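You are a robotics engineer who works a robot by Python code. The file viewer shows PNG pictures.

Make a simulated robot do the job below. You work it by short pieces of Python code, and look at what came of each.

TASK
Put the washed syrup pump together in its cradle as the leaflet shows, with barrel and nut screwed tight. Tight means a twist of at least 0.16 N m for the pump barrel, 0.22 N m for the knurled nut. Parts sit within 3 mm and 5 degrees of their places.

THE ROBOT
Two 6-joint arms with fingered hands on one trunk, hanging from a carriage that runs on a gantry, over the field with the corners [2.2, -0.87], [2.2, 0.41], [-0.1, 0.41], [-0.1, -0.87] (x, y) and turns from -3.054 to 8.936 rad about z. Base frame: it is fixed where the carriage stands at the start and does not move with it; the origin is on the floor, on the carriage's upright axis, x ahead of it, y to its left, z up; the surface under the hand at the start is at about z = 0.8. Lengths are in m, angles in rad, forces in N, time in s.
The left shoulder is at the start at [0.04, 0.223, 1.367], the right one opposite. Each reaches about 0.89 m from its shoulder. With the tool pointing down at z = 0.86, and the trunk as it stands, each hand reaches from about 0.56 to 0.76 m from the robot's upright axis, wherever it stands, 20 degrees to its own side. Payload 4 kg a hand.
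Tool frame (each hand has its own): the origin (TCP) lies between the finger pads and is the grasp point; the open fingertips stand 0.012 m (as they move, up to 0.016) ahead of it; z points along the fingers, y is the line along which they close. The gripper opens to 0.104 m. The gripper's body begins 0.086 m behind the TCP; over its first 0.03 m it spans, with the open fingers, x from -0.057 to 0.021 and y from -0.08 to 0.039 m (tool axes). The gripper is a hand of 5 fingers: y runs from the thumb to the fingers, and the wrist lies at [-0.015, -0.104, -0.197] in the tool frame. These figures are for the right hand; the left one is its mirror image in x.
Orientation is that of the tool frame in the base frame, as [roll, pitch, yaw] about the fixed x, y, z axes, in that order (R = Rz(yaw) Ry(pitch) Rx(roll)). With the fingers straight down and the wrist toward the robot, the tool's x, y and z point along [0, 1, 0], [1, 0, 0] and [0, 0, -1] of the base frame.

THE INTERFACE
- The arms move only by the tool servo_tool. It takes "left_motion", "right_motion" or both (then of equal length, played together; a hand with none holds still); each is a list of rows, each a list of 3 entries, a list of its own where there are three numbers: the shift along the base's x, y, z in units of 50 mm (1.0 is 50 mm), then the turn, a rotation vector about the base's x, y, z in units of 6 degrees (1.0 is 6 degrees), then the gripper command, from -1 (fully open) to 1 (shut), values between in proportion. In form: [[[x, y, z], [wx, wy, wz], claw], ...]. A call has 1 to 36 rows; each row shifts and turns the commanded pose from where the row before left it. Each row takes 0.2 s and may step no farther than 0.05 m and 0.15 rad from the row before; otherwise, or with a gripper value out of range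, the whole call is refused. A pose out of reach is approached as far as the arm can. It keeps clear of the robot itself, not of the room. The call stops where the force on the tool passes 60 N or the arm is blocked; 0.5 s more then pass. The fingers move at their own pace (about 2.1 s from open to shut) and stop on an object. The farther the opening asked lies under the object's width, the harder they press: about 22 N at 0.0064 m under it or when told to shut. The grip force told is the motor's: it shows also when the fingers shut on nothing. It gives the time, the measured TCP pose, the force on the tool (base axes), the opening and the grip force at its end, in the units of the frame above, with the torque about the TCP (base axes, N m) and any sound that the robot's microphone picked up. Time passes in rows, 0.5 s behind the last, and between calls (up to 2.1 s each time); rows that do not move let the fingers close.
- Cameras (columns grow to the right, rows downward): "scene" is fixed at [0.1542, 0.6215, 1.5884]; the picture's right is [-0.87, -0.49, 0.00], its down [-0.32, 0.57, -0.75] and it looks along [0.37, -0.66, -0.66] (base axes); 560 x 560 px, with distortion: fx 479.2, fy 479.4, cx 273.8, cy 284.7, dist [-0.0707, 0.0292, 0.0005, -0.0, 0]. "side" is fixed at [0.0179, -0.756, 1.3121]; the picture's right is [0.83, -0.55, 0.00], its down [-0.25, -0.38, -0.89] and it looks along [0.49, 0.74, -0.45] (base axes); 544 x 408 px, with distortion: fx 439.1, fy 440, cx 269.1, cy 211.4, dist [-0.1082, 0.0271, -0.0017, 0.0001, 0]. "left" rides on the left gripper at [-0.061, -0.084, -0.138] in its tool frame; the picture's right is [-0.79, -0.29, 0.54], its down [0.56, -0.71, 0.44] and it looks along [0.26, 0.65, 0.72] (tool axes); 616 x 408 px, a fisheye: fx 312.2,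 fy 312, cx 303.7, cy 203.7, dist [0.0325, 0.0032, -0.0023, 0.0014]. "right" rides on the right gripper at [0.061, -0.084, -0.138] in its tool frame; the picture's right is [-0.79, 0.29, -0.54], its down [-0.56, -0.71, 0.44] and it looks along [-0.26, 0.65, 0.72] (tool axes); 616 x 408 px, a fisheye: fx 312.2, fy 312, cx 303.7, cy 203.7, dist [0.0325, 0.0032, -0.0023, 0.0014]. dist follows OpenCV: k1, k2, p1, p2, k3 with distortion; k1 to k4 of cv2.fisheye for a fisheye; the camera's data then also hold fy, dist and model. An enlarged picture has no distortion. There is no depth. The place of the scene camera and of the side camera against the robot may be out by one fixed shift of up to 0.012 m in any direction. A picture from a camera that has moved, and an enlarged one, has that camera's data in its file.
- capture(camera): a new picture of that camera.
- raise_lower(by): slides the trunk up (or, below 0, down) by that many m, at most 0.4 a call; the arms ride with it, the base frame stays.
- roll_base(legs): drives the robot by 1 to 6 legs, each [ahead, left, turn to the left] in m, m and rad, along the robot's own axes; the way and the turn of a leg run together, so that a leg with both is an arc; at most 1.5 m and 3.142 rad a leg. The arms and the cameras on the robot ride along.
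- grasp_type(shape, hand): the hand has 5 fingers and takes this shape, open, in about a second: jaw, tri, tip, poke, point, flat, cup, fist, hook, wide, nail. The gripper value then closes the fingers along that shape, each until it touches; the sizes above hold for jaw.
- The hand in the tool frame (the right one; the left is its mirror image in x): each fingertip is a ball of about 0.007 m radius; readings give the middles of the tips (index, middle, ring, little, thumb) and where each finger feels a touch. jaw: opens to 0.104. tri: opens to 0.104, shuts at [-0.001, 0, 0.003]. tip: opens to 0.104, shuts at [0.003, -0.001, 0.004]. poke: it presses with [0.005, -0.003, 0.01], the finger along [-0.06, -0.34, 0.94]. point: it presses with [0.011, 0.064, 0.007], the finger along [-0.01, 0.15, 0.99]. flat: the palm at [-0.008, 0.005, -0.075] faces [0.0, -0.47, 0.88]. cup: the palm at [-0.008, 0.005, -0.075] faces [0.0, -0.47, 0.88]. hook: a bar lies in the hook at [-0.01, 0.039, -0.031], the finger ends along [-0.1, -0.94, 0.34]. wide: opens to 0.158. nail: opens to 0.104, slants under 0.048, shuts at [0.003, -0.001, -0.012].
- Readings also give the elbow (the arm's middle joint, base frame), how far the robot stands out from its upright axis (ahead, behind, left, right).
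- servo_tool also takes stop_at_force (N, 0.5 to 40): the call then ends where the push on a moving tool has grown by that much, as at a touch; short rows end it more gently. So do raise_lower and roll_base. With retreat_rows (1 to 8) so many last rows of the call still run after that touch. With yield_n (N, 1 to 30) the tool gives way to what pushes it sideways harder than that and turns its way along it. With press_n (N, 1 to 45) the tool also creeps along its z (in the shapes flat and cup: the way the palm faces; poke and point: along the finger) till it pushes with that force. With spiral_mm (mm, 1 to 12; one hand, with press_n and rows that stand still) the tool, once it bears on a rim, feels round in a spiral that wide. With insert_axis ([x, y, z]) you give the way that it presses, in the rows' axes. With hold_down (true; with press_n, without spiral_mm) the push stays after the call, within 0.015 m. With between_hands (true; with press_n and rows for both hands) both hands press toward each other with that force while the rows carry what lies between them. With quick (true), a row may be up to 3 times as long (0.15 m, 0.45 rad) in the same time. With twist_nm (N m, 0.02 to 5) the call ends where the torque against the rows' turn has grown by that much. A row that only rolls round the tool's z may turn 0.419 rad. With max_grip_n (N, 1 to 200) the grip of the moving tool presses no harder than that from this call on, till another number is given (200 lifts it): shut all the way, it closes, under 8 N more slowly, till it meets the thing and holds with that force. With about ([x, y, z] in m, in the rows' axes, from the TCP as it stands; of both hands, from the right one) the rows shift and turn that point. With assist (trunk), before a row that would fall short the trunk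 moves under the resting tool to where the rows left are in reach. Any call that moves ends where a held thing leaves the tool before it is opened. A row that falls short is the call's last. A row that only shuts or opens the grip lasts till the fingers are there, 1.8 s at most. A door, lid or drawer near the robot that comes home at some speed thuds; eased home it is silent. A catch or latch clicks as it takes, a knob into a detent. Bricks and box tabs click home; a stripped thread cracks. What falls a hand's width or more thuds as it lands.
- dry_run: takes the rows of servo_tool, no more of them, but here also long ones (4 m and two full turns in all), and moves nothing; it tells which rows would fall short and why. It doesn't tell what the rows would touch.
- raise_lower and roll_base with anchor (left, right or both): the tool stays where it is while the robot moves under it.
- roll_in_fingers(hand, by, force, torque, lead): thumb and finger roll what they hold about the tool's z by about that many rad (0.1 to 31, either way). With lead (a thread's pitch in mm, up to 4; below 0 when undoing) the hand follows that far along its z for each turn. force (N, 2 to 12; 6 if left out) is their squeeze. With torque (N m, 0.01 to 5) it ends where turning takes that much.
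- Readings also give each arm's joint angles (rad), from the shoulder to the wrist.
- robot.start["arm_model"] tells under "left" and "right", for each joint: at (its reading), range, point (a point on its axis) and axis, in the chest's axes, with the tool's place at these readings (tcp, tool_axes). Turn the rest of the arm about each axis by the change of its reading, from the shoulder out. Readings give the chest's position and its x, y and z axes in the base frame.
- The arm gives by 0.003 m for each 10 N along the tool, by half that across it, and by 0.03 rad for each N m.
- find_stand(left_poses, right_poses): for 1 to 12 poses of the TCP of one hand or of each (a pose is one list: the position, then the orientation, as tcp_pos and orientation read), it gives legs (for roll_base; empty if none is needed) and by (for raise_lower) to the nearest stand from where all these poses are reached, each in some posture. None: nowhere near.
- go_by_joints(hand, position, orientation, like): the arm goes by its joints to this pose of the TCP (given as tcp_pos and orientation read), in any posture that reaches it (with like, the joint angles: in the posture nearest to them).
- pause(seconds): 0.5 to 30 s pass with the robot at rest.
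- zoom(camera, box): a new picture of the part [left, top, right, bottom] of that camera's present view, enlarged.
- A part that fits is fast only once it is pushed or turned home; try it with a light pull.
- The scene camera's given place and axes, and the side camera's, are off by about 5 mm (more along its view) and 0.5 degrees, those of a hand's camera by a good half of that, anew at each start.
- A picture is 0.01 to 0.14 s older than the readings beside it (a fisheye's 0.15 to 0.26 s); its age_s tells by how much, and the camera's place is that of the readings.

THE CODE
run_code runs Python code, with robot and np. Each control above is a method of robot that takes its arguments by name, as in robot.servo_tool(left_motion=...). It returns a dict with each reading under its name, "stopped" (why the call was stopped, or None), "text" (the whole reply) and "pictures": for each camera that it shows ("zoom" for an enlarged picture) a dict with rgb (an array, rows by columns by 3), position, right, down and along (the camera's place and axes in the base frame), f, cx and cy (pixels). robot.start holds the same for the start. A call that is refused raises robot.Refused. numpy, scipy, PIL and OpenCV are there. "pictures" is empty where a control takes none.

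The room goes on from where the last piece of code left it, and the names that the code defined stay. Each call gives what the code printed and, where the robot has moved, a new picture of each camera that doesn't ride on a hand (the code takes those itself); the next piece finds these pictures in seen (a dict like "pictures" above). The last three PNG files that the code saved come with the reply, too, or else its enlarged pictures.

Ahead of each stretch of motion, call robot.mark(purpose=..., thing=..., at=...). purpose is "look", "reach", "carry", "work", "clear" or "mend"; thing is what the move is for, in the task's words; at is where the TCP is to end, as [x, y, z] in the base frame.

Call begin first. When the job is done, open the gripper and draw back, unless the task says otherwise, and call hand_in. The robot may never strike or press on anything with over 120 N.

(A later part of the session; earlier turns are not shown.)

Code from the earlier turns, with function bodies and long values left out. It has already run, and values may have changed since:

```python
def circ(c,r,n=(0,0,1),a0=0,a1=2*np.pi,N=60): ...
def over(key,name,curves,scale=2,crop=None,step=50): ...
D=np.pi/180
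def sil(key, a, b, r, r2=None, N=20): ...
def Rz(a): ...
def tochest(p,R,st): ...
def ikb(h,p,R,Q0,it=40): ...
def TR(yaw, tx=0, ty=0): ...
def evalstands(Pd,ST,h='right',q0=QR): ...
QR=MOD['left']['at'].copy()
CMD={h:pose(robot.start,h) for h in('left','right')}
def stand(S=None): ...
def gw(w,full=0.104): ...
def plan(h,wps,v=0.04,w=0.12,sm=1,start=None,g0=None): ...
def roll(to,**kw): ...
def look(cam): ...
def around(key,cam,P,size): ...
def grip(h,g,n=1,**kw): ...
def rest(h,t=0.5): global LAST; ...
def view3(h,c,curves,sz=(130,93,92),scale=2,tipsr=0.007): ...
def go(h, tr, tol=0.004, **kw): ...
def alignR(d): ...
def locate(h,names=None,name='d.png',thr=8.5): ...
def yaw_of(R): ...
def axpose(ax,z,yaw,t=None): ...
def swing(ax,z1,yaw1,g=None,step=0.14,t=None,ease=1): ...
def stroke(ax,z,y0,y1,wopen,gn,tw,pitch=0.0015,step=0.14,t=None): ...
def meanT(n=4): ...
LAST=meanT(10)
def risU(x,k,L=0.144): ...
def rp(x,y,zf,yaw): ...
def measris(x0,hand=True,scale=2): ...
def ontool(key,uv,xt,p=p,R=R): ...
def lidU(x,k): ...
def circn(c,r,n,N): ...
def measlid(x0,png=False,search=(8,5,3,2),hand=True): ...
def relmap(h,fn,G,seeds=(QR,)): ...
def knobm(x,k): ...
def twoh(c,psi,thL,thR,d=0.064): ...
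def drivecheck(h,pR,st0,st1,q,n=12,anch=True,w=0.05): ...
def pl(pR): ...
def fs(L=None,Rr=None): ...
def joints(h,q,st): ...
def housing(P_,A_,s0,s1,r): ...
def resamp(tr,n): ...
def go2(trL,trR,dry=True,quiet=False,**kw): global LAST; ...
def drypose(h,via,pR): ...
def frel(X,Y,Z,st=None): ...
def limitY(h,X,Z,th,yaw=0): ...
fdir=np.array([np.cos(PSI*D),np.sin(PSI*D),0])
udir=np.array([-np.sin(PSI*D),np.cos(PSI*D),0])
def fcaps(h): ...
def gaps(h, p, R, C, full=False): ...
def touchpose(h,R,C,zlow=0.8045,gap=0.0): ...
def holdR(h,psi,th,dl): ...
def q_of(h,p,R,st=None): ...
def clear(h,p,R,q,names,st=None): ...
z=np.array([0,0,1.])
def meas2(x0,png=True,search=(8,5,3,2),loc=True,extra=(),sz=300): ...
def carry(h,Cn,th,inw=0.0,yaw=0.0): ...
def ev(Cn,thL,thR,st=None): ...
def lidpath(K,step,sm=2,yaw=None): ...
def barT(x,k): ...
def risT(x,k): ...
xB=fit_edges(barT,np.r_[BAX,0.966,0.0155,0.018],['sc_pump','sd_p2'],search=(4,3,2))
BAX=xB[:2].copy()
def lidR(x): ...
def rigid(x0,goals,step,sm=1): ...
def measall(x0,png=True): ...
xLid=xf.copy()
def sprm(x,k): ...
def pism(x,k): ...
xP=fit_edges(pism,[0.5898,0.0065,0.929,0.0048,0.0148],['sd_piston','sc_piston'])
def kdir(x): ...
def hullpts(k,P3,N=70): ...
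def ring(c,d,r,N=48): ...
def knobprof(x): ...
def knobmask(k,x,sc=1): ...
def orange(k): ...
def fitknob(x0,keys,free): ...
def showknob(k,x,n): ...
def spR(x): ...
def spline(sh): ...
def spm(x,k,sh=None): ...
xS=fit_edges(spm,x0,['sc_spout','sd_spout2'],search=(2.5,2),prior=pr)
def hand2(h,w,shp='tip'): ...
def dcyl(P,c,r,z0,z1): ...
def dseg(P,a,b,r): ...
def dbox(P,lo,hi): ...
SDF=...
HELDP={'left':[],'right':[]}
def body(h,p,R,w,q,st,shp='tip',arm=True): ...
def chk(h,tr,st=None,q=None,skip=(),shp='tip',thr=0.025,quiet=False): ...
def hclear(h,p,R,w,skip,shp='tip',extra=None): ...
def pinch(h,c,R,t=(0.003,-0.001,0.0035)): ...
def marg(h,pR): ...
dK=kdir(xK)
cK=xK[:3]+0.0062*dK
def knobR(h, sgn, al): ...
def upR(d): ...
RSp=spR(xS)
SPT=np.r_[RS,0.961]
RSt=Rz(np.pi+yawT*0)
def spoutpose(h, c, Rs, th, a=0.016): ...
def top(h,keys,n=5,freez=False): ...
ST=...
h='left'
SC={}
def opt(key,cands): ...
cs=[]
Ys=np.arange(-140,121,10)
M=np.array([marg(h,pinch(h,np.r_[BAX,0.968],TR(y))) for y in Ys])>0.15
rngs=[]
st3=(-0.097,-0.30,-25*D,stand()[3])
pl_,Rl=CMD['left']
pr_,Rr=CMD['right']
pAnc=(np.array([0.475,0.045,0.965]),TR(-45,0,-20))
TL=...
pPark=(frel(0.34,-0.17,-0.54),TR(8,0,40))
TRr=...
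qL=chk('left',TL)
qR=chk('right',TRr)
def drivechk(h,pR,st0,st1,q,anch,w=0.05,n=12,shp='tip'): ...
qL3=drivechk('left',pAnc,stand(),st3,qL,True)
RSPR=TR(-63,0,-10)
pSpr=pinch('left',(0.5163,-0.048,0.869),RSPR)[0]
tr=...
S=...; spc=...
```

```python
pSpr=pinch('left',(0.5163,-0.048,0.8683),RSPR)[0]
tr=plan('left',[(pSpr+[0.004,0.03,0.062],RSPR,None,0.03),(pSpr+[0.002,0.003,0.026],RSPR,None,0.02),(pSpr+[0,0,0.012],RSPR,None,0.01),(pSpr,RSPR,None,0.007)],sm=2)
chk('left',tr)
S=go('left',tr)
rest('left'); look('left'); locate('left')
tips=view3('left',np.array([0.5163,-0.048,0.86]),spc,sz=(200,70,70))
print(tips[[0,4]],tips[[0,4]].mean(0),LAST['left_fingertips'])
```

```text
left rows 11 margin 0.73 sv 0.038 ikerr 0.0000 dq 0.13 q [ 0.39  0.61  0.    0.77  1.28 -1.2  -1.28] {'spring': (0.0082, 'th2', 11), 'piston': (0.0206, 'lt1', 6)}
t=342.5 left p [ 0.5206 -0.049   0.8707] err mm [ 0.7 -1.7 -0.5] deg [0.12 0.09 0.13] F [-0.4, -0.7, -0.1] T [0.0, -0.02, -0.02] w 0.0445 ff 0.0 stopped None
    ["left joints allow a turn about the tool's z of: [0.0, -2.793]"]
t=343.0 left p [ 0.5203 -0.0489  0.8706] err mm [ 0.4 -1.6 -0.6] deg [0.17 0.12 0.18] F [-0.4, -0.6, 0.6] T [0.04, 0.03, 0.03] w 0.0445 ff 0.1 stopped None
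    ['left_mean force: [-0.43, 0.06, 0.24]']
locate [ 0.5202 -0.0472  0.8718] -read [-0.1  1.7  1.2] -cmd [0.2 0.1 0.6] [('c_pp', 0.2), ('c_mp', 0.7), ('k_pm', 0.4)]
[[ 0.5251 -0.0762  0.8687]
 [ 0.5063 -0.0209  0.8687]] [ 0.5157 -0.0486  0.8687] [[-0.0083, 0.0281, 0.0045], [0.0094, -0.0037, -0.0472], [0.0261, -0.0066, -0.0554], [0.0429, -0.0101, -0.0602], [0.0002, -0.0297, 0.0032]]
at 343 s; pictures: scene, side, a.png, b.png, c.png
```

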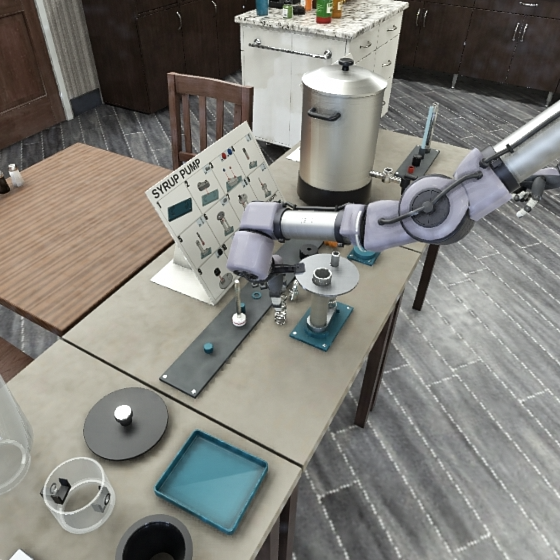

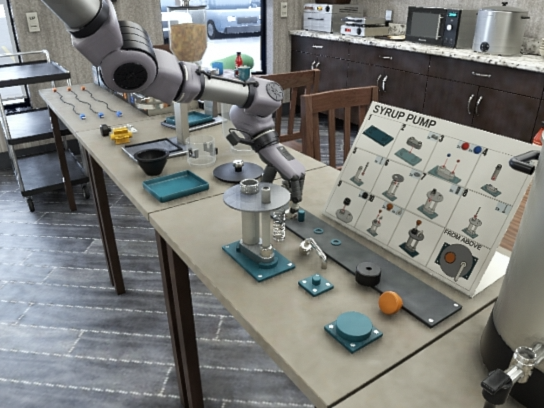

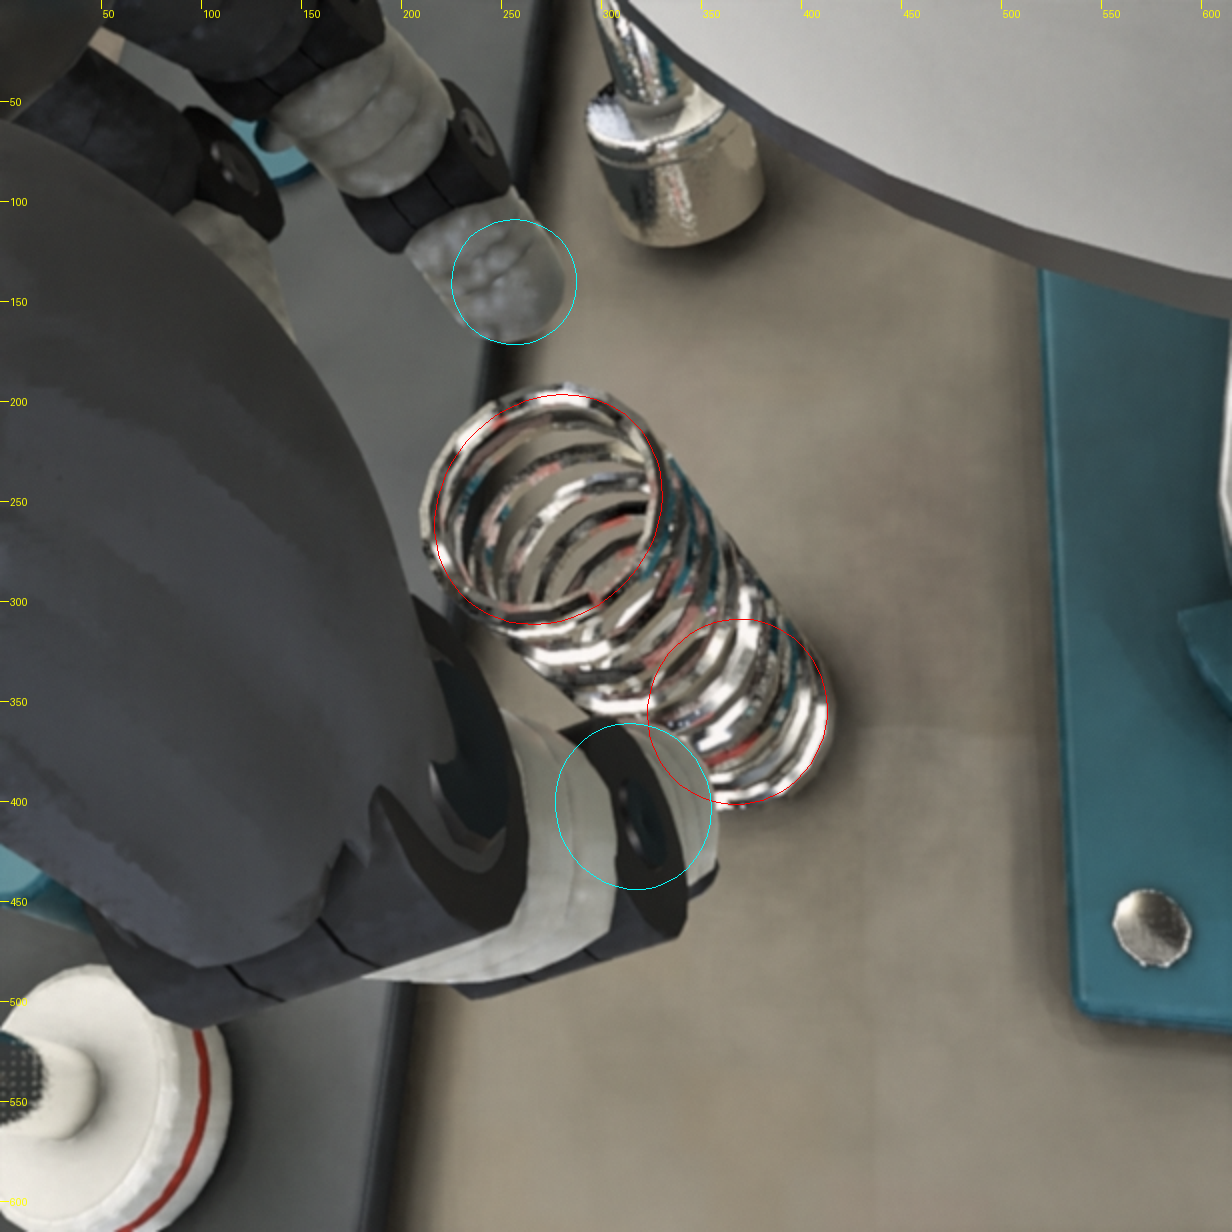

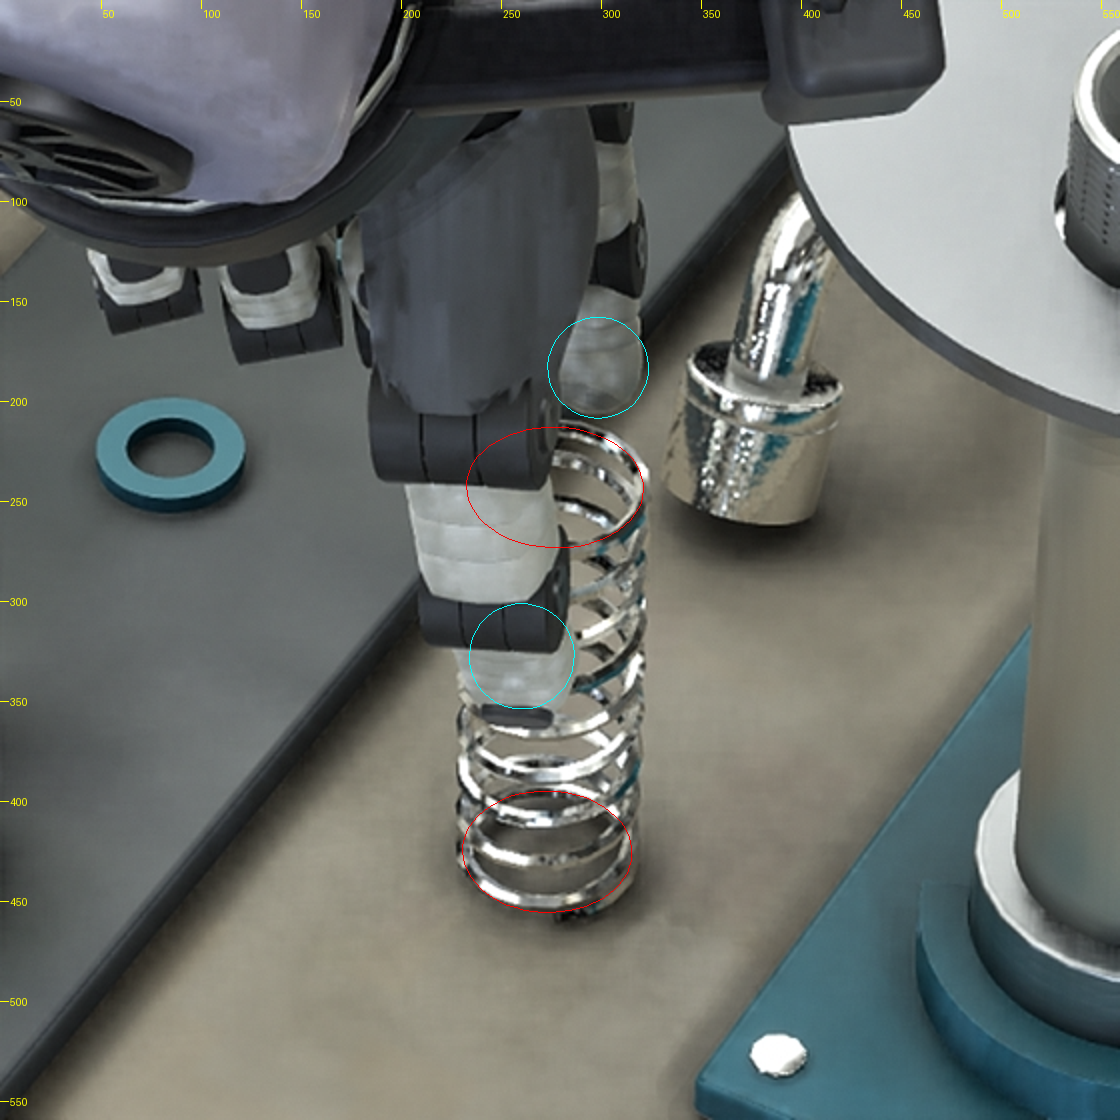

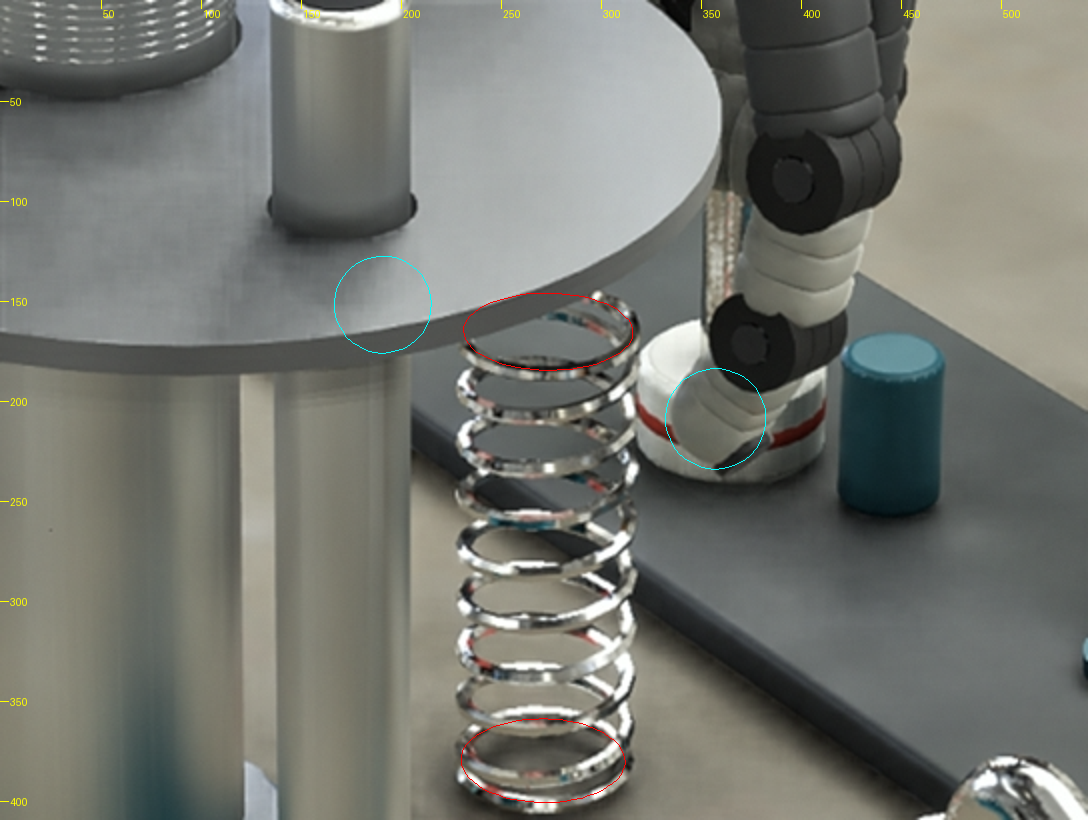

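```python
S=grip('left',1.0,max_grip_n=5)
rest('left'); print(LAST['left_fingertips'],LAST.get('left_touch'),LAST['left_width'],LAST['left_finger_force'])
look('left'); locate('left')
tips=view3('left',np.array([0.5163,-0.048,0.85]),spc,sz=(200,70,70))
print(tips[[0,4]],tips[[0,4]].mean(0))
```

```text
t=344.7 left p [ 0.5203 -0.0488  0.8705] err mm [ 0.1 -1.6 -1.3] deg [ 0.03 -0.02 -0.01] F [-0.3, -0.5, -0.4] T [-0.02, -0.01, 0.0] w 0.0245 ff 5.0 stopped None
    ["left joints allow a turn about the tool's z of: [0.0, -2.793]", 'left_mean force: [-0.03, -0.09, -0.07]', 'left_touch: [[-0.006, 0.0139, 0.0033], -, -, -, [-0.0009, -0.0129, 0.003]]']
t=345.2 left p [ 0.5203 -0.0489  0.8705] err mm [ 0.1 -1.7 -1.3] deg [ 0.03 -0.02 -0.01] F [-0.6, 0.4, -0.4] T [0.03, 0.0, -0.02] w 0.024 ff 4.6 stopped None
    ['left_mean force: [0.35, -0.09, 0.3]', 'left_touch: [[-0.0052, 0.0144, 0.0027], -, -, -, [-0.0023, -0.0132, 0.003]]']
[[-0.0069, 0.019, 0.0034], [0.0105, -0.0036, -0.056], [0.0265, -0.0065, -0.0631], [0.0419, -0.0092, -0.0682], [-0.0003, -0.018, 0.0031]] [[-0.0052, 0.0144, 0.0027], None, None, None, [-0.0023, -0.0132, 0.003]] 0.024 4.6
locate [ 0.5199 -0.0472  0.8713] -read [-0.4  1.7  0.8] -cmd [-0.2 -0.  -0.5] [('c_pp', 0.4), ('c_mp', 0.8)]
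[[ 0.5221 -0.0675  0.8691]
 [ 0.5109 -0.0316  0.8684]] [ 0.5165 -0.0495  0.8687]
at 345 s; pictures: scene, side, a.png, b.png, c.png
```

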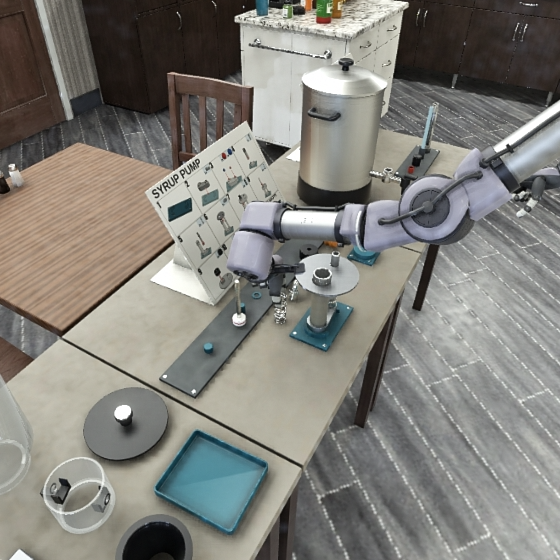

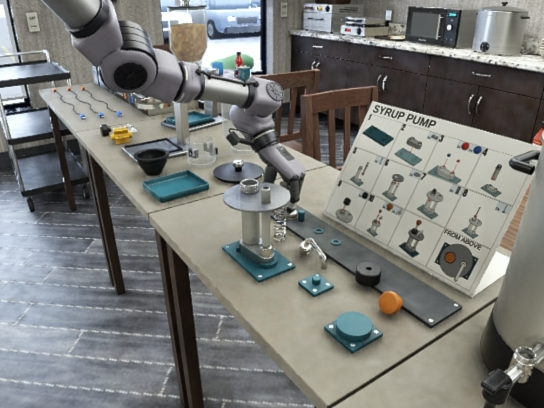

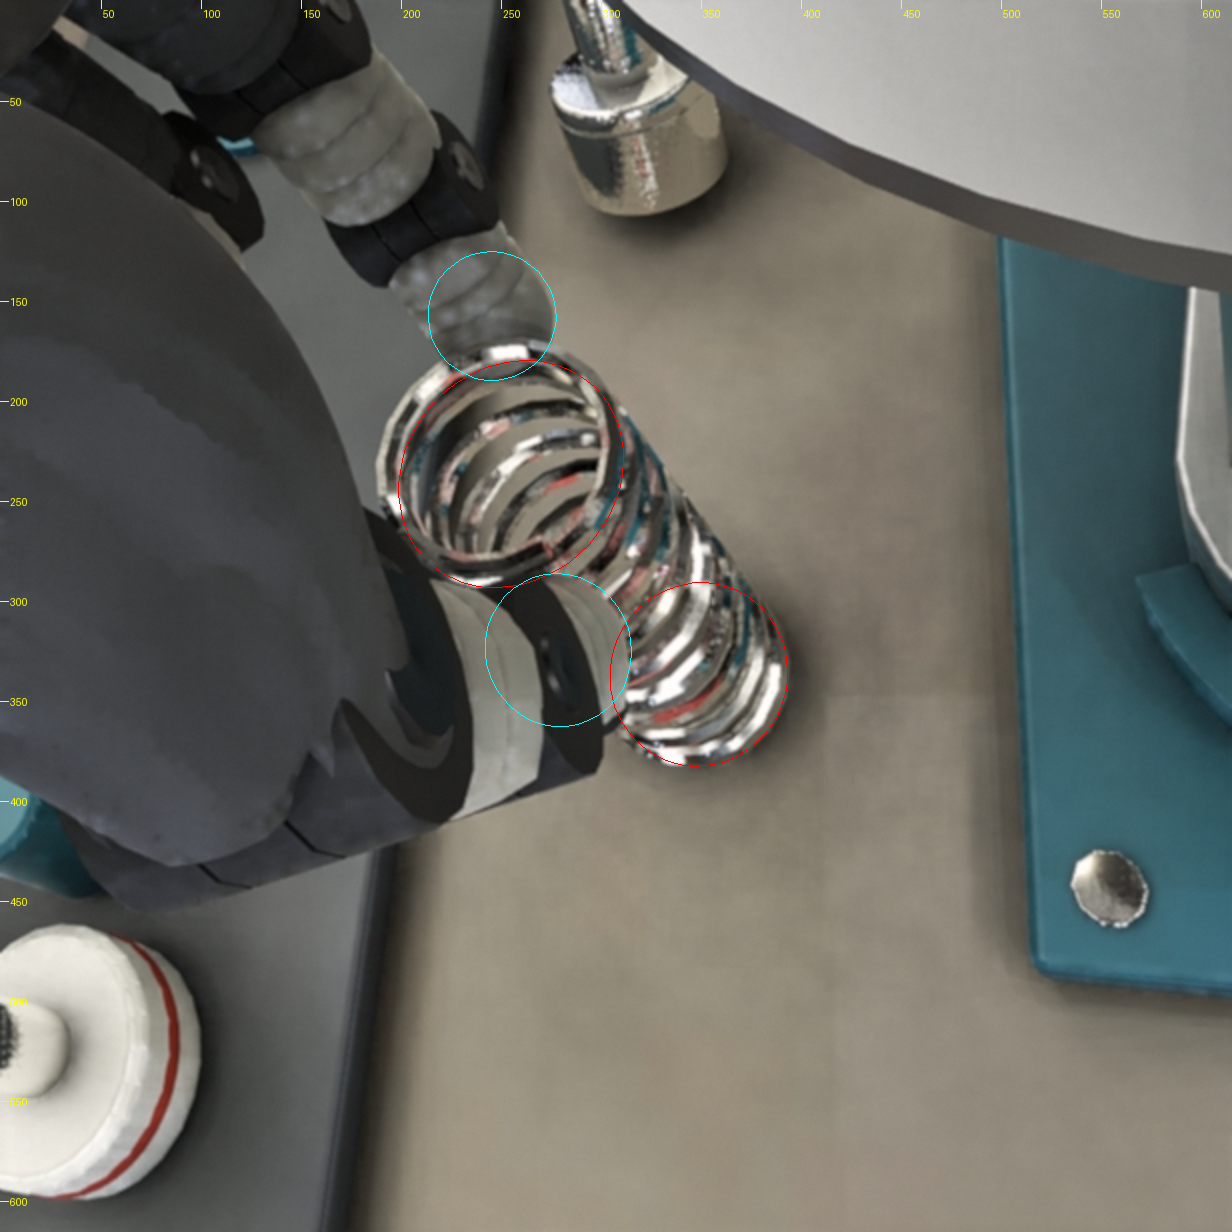

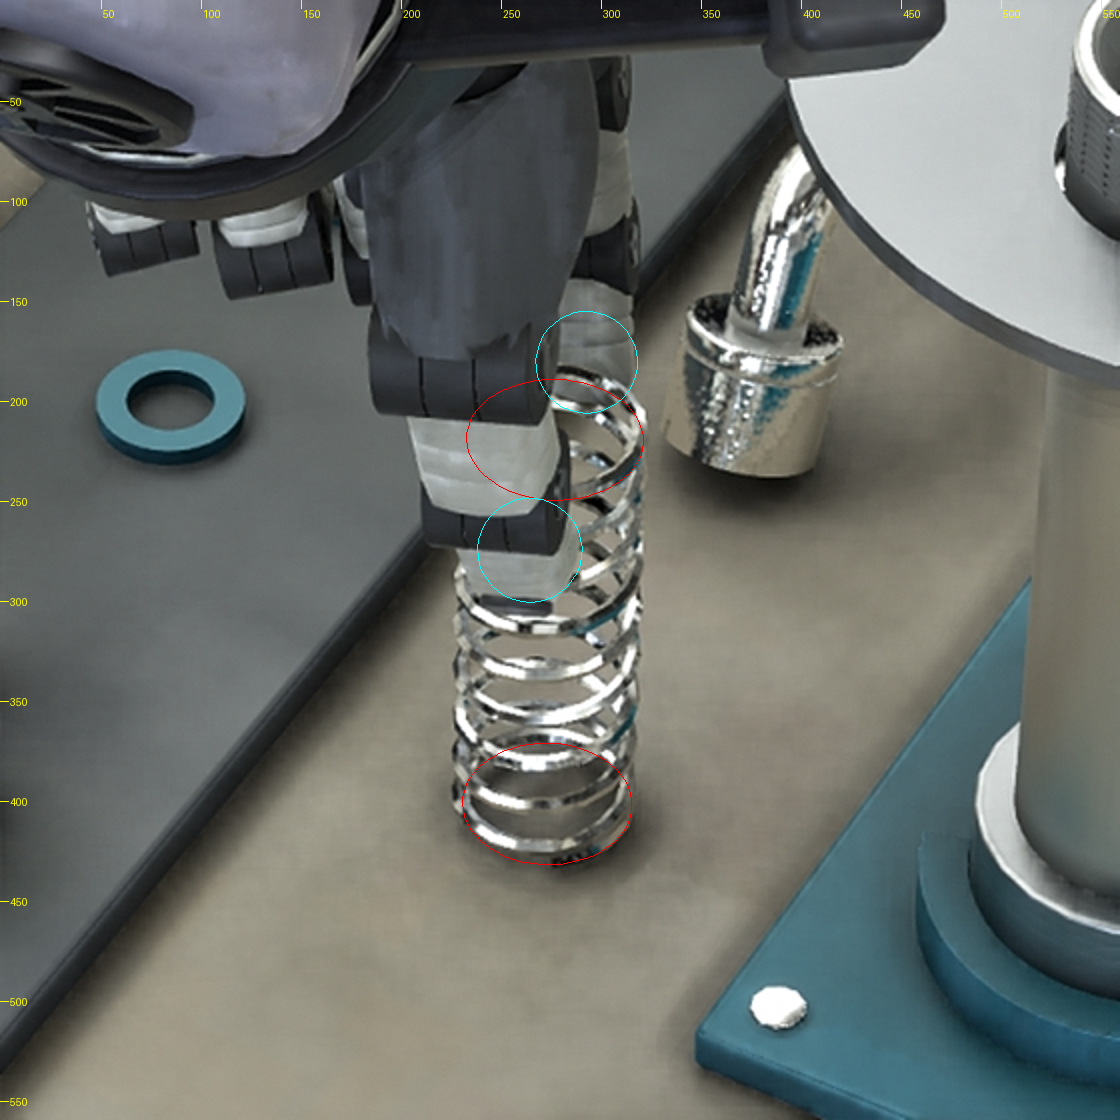

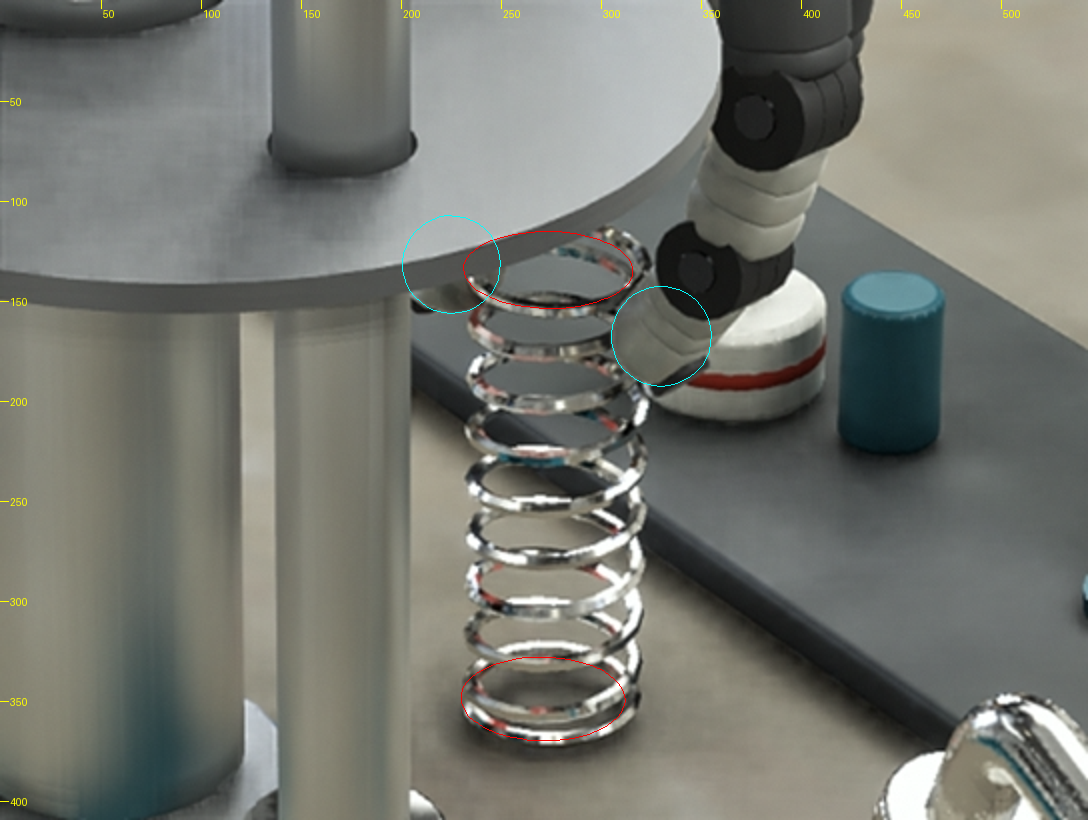

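```python
p,R=CMD['left']; foot=np.array([0.517,-0.0492,0.8015]); relS=R.T@(foot-p); dS=R.T@z
HELDP['left']=[(relS+dS*0.012,relS+dS*0.06,0.0128)]; SDF.pop('spring',None)
def at(foot,R,rel): return np.array(foot)-R@rel,R
for yaw in (-80,-63,-45,-30,-10,10,30):
    E=evalstands({0:at(np.r_[BAX,0.985],TR(yaw,0,-10),relS),1:at(np.r_[BAX,0.91],TR(yaw,0,-10),relS)},[stand()],'left',QR); print(yaw,[(round(float(E[i][0][0]),2),round(float(E[i][1][0]),3)) for i in (0,1)])
R1=Rz(-10*D)@R
tr=plan('left',[at(foot+[0.001,0,0.012],R,relS)+(None,0.01),at(foot+[0.006,0.003,0.10],R,relS)+(None,0.03),at(foot+[0.002,0.002,0.178],R1,relS)+(None,0.03),at(np.r_[BAX+[0.015,0.003],0.985],R1,relS)+(None,0.025),at(np.r_[BAX,0.974],R1,relS)+(None,0.01)],sm=2)
chk('left',tr)
```

```text
-80 [(0.74, 0.052), (0.73, 0.077)]
-63 [(0.62, 0.027), (0.79, 0.073)]
-45 [(-1.0, 0.022), (0.66, 0.066)]
-30 [(-1.0, 0.018), (0.59, 0.066)]
-10 [(-1.0, 0.009), (0.55, 0.075)]
10 [(0.32, 0.029), (0.52, 0.085)]
30 [(0.32, 0.057), (0.53, 0.096)]
left rows 14 margin 0.61 sv 0.039 ikerr 0.0000 dq 0.13 q [-0.24  1.17  0.    1.81  1.69 -1.03 -0.75] {'lid': (0.0211, 'held', 6), 'barrel': (0.0075, 'held', 14), 'piston': (0.0228, 'palm2', 0), 'table': (-0.0003, 'held', 0)}
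at 345 s; pictures: none, as the robot has not moved
```

```python
robot.mark(purpose='carry',thing='spring',at=list(at(np.r_[BAX,0.908],R1,relS)[0]))
S=go('left',tr)
rest('left'); print(LAST['left_width'],LAST.get('left_touch')); look('left'); locate('left')
p,R=CMD['left']; f=p+R@relS; print(f)
def sprc(k,f,d=z): return [(np.vstack([ring(f+d*s,d,0.012),ring(f+d*s,d,0.012)[:1]]),(255,0,0)) for s in (0.001,0.0715)]+[(c_,(255,255,0)) for c_ in sil(k,f,f+d*0.072,0.0129)]+[(barT(xB,k)[0],(0,255,0))]
tips=view3('left',np.r_[BAX,0.995],lambda k:sprc(k,f,R@dS),sz=(220,80,85))
```

```text
t=348.4 left p [ 0.4346 -0.0636  1.0425] err mm [-0.4 -0.2 -1.3] deg [-0.15  0.1  -0.25] F [-0.2, 0.5, -0.7] T [-0.04, 0.01, 0.0] w 0.024 ff 4.6 stopped None
    ["left joints allow a turn about the tool's z of: [0.873, -2.269]", 'left_touch: [[-0.0046, 0.0141, 0.0031], -, -, -, [-0.0008, -0.0126, 0.0027]]']
t=348.9 left p [ 0.4348 -0.0634  1.0426] err mm [-0.2 -0.  -1.2] deg [-0.15  0.1  -0.25] F [0.2, 0.5, -1.3] T [0.02, 0.05, 0.0] w 0.0257 ff 5.1 stopped None
    ['left_mean force: [-0.19, -0.1, -0.06]', 'left_touch: [[-0.0048, 0.0144, 0.0031], -, -, -, [-0.0017, -0.0123, 0.0026]]']
0.0257 [[-0.0048, 0.0144, 0.0031], None, None, None, [-0.0017, -0.0123, 0.0026]]
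locate [ 0.435  -0.063   1.0433] -read [0.2 0.4 0.7] -cmd [ 0.1  0.4 -0.5] [('c_pp', 0.1), ('k_mm', 0.2), ('p_pm', 0.2), ('p_mm', 0.2)]
[ 0.4317 -0.0646  0.9735]
at 349 s; pictures: scene, side, a.png, b.png, c.png
```

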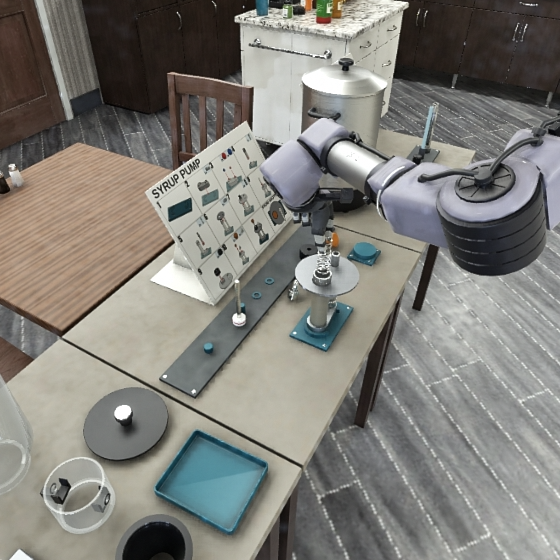

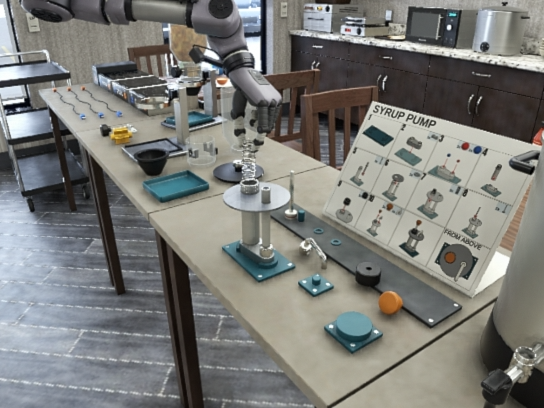

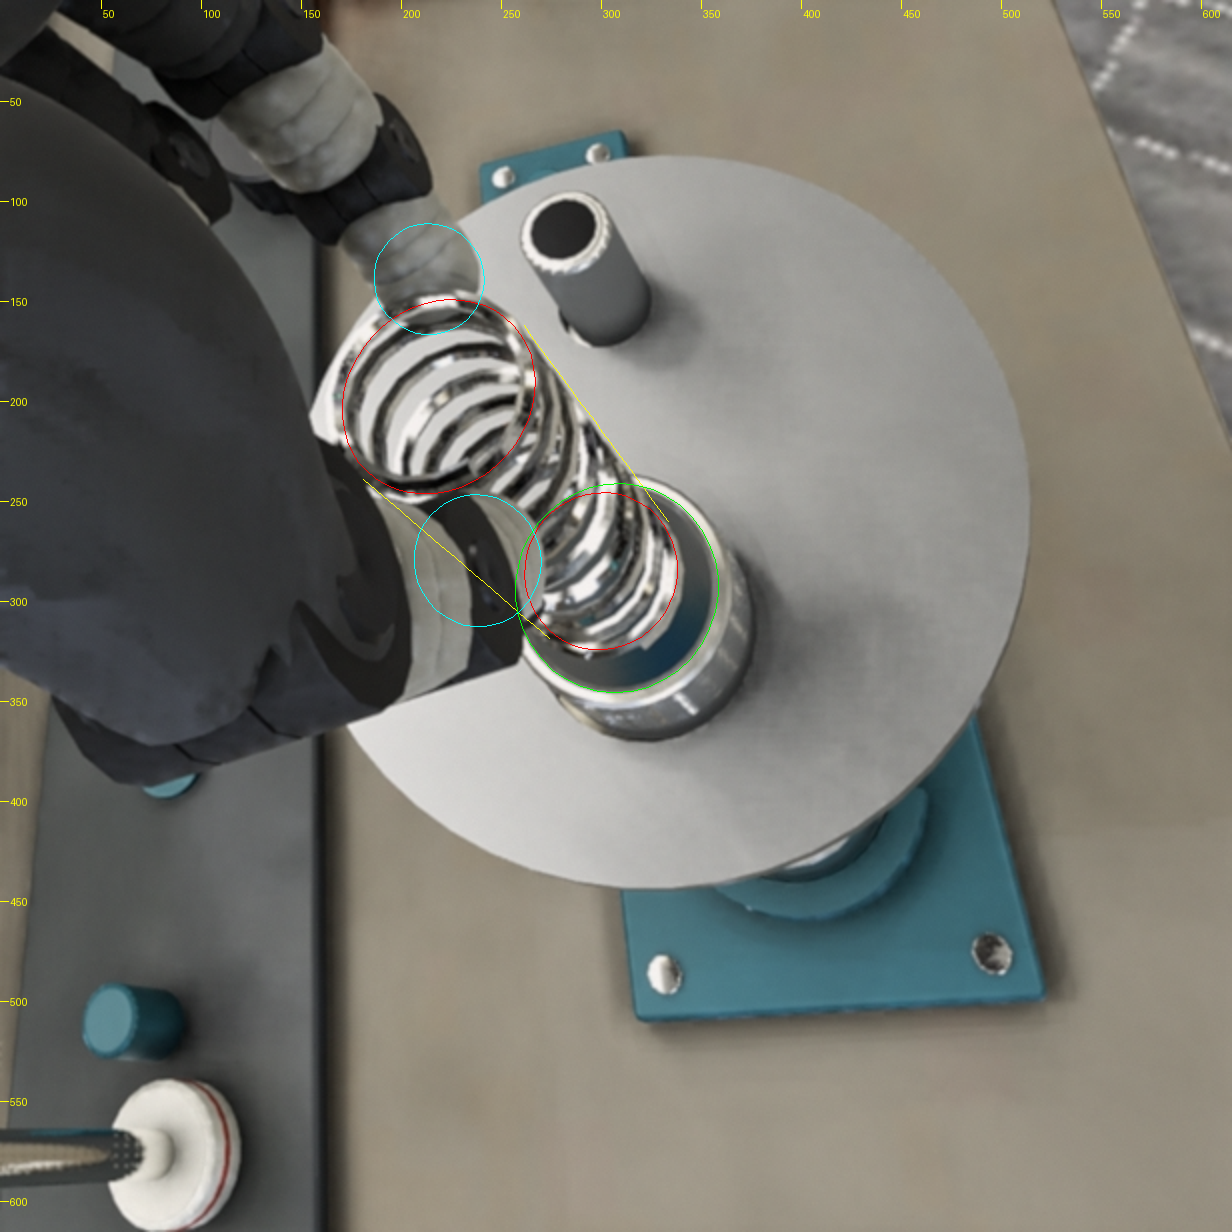

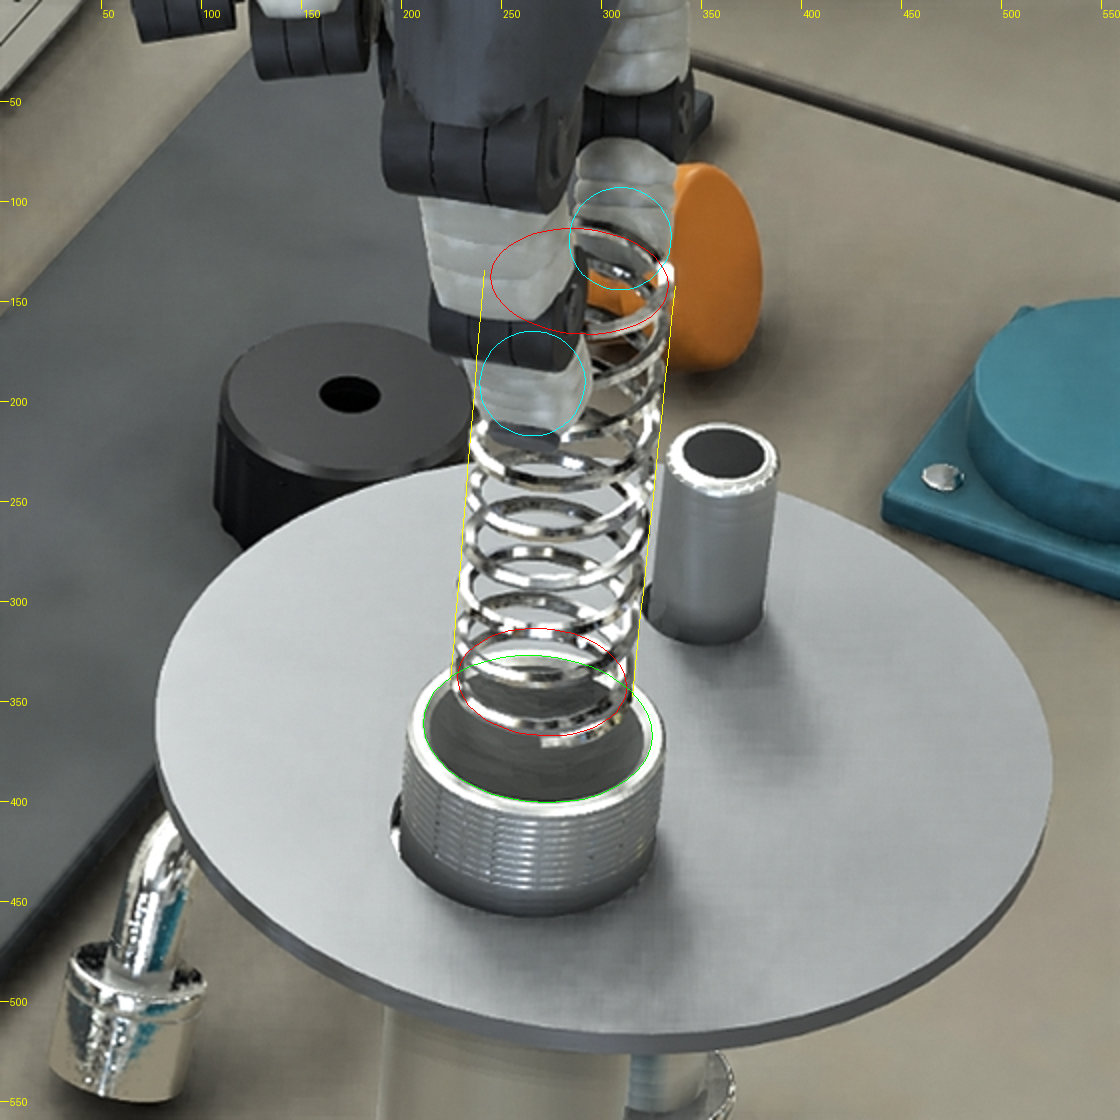

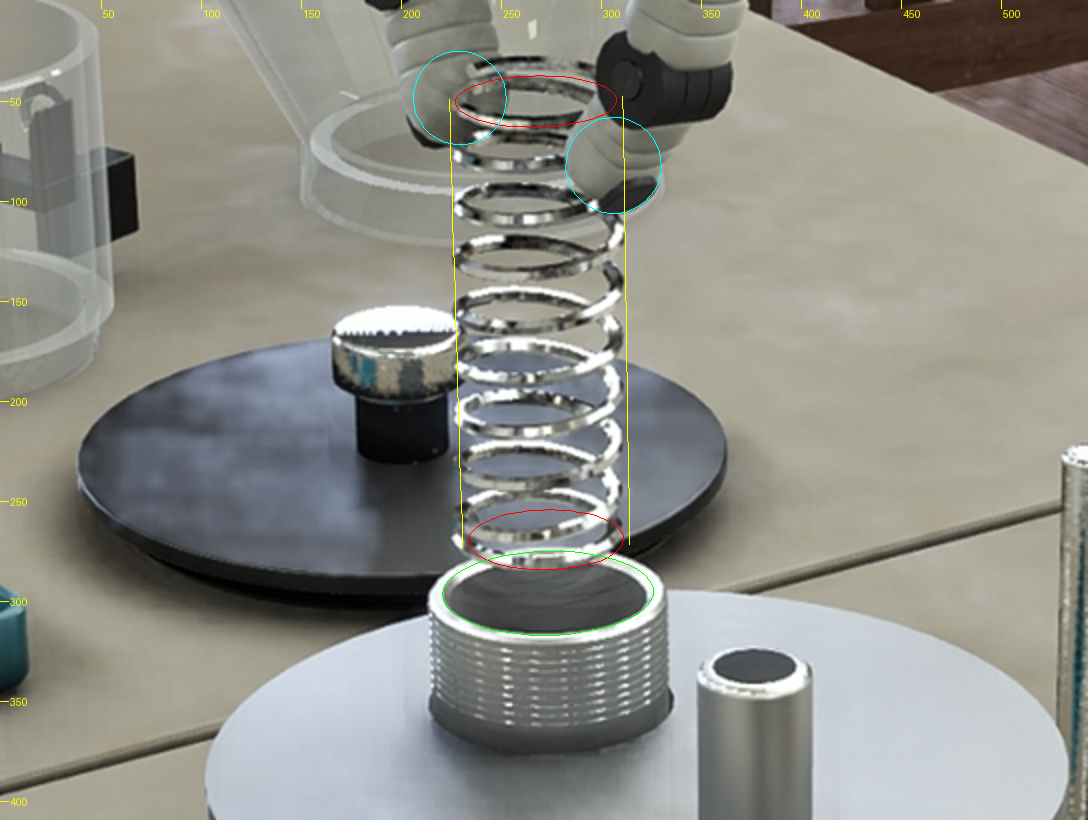

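```python
import inspect
print(LAST['text'])
p,R=CMD['left']
foot=p+R@relS; print('foot',foot, R@dS)
tips=p+np.array(LAST['left_fingertips'])@R.T; print(tips)
look('left')
view3('left',np.r_[BAX,0.99],lambda k:[(circ(np.r_[BAX,0.9657],0.0165),(255,0,0))] if False else [],sz=(200,93,92),scale=2)
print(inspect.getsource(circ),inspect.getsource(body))
```

```text
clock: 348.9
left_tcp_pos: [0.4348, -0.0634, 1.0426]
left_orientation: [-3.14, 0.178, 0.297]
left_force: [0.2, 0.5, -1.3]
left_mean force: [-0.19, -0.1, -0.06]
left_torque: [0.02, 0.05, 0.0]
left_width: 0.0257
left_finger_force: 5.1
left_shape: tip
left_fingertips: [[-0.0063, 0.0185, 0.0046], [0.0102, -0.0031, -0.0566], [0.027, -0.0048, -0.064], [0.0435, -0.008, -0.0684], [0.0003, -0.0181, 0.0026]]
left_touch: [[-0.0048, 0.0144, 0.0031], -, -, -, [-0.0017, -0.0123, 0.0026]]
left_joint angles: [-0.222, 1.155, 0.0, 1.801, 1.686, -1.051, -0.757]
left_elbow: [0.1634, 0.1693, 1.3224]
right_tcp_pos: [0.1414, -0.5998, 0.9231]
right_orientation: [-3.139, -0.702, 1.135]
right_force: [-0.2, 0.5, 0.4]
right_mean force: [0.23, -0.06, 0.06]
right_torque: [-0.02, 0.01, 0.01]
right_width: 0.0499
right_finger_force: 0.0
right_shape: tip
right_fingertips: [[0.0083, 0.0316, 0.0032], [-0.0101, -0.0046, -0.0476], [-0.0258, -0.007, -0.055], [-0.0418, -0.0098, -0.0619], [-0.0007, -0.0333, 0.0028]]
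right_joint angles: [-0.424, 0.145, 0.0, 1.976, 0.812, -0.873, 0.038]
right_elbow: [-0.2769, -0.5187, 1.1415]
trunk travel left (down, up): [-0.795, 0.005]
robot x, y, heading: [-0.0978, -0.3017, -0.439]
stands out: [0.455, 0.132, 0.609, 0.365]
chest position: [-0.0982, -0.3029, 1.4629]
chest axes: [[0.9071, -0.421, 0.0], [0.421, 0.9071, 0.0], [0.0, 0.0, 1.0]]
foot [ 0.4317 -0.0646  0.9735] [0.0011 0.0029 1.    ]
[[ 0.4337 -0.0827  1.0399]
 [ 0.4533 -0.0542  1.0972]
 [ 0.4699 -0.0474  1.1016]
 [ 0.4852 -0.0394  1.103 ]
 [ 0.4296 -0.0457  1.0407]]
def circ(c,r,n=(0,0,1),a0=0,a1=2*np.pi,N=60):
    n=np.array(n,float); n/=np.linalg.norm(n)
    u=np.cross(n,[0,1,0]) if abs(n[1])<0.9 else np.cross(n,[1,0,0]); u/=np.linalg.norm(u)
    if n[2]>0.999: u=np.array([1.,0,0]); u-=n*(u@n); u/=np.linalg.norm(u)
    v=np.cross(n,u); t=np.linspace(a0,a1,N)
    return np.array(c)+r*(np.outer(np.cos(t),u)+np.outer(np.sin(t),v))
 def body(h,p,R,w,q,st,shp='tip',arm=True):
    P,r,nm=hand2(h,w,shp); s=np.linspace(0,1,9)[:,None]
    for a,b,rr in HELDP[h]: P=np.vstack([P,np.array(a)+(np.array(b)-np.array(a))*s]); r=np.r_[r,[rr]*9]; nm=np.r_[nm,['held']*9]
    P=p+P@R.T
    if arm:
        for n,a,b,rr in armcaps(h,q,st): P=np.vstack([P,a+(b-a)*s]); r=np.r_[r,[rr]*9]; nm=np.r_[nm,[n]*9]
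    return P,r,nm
at 349 s; pictures: a.png, b.png, c.png
```

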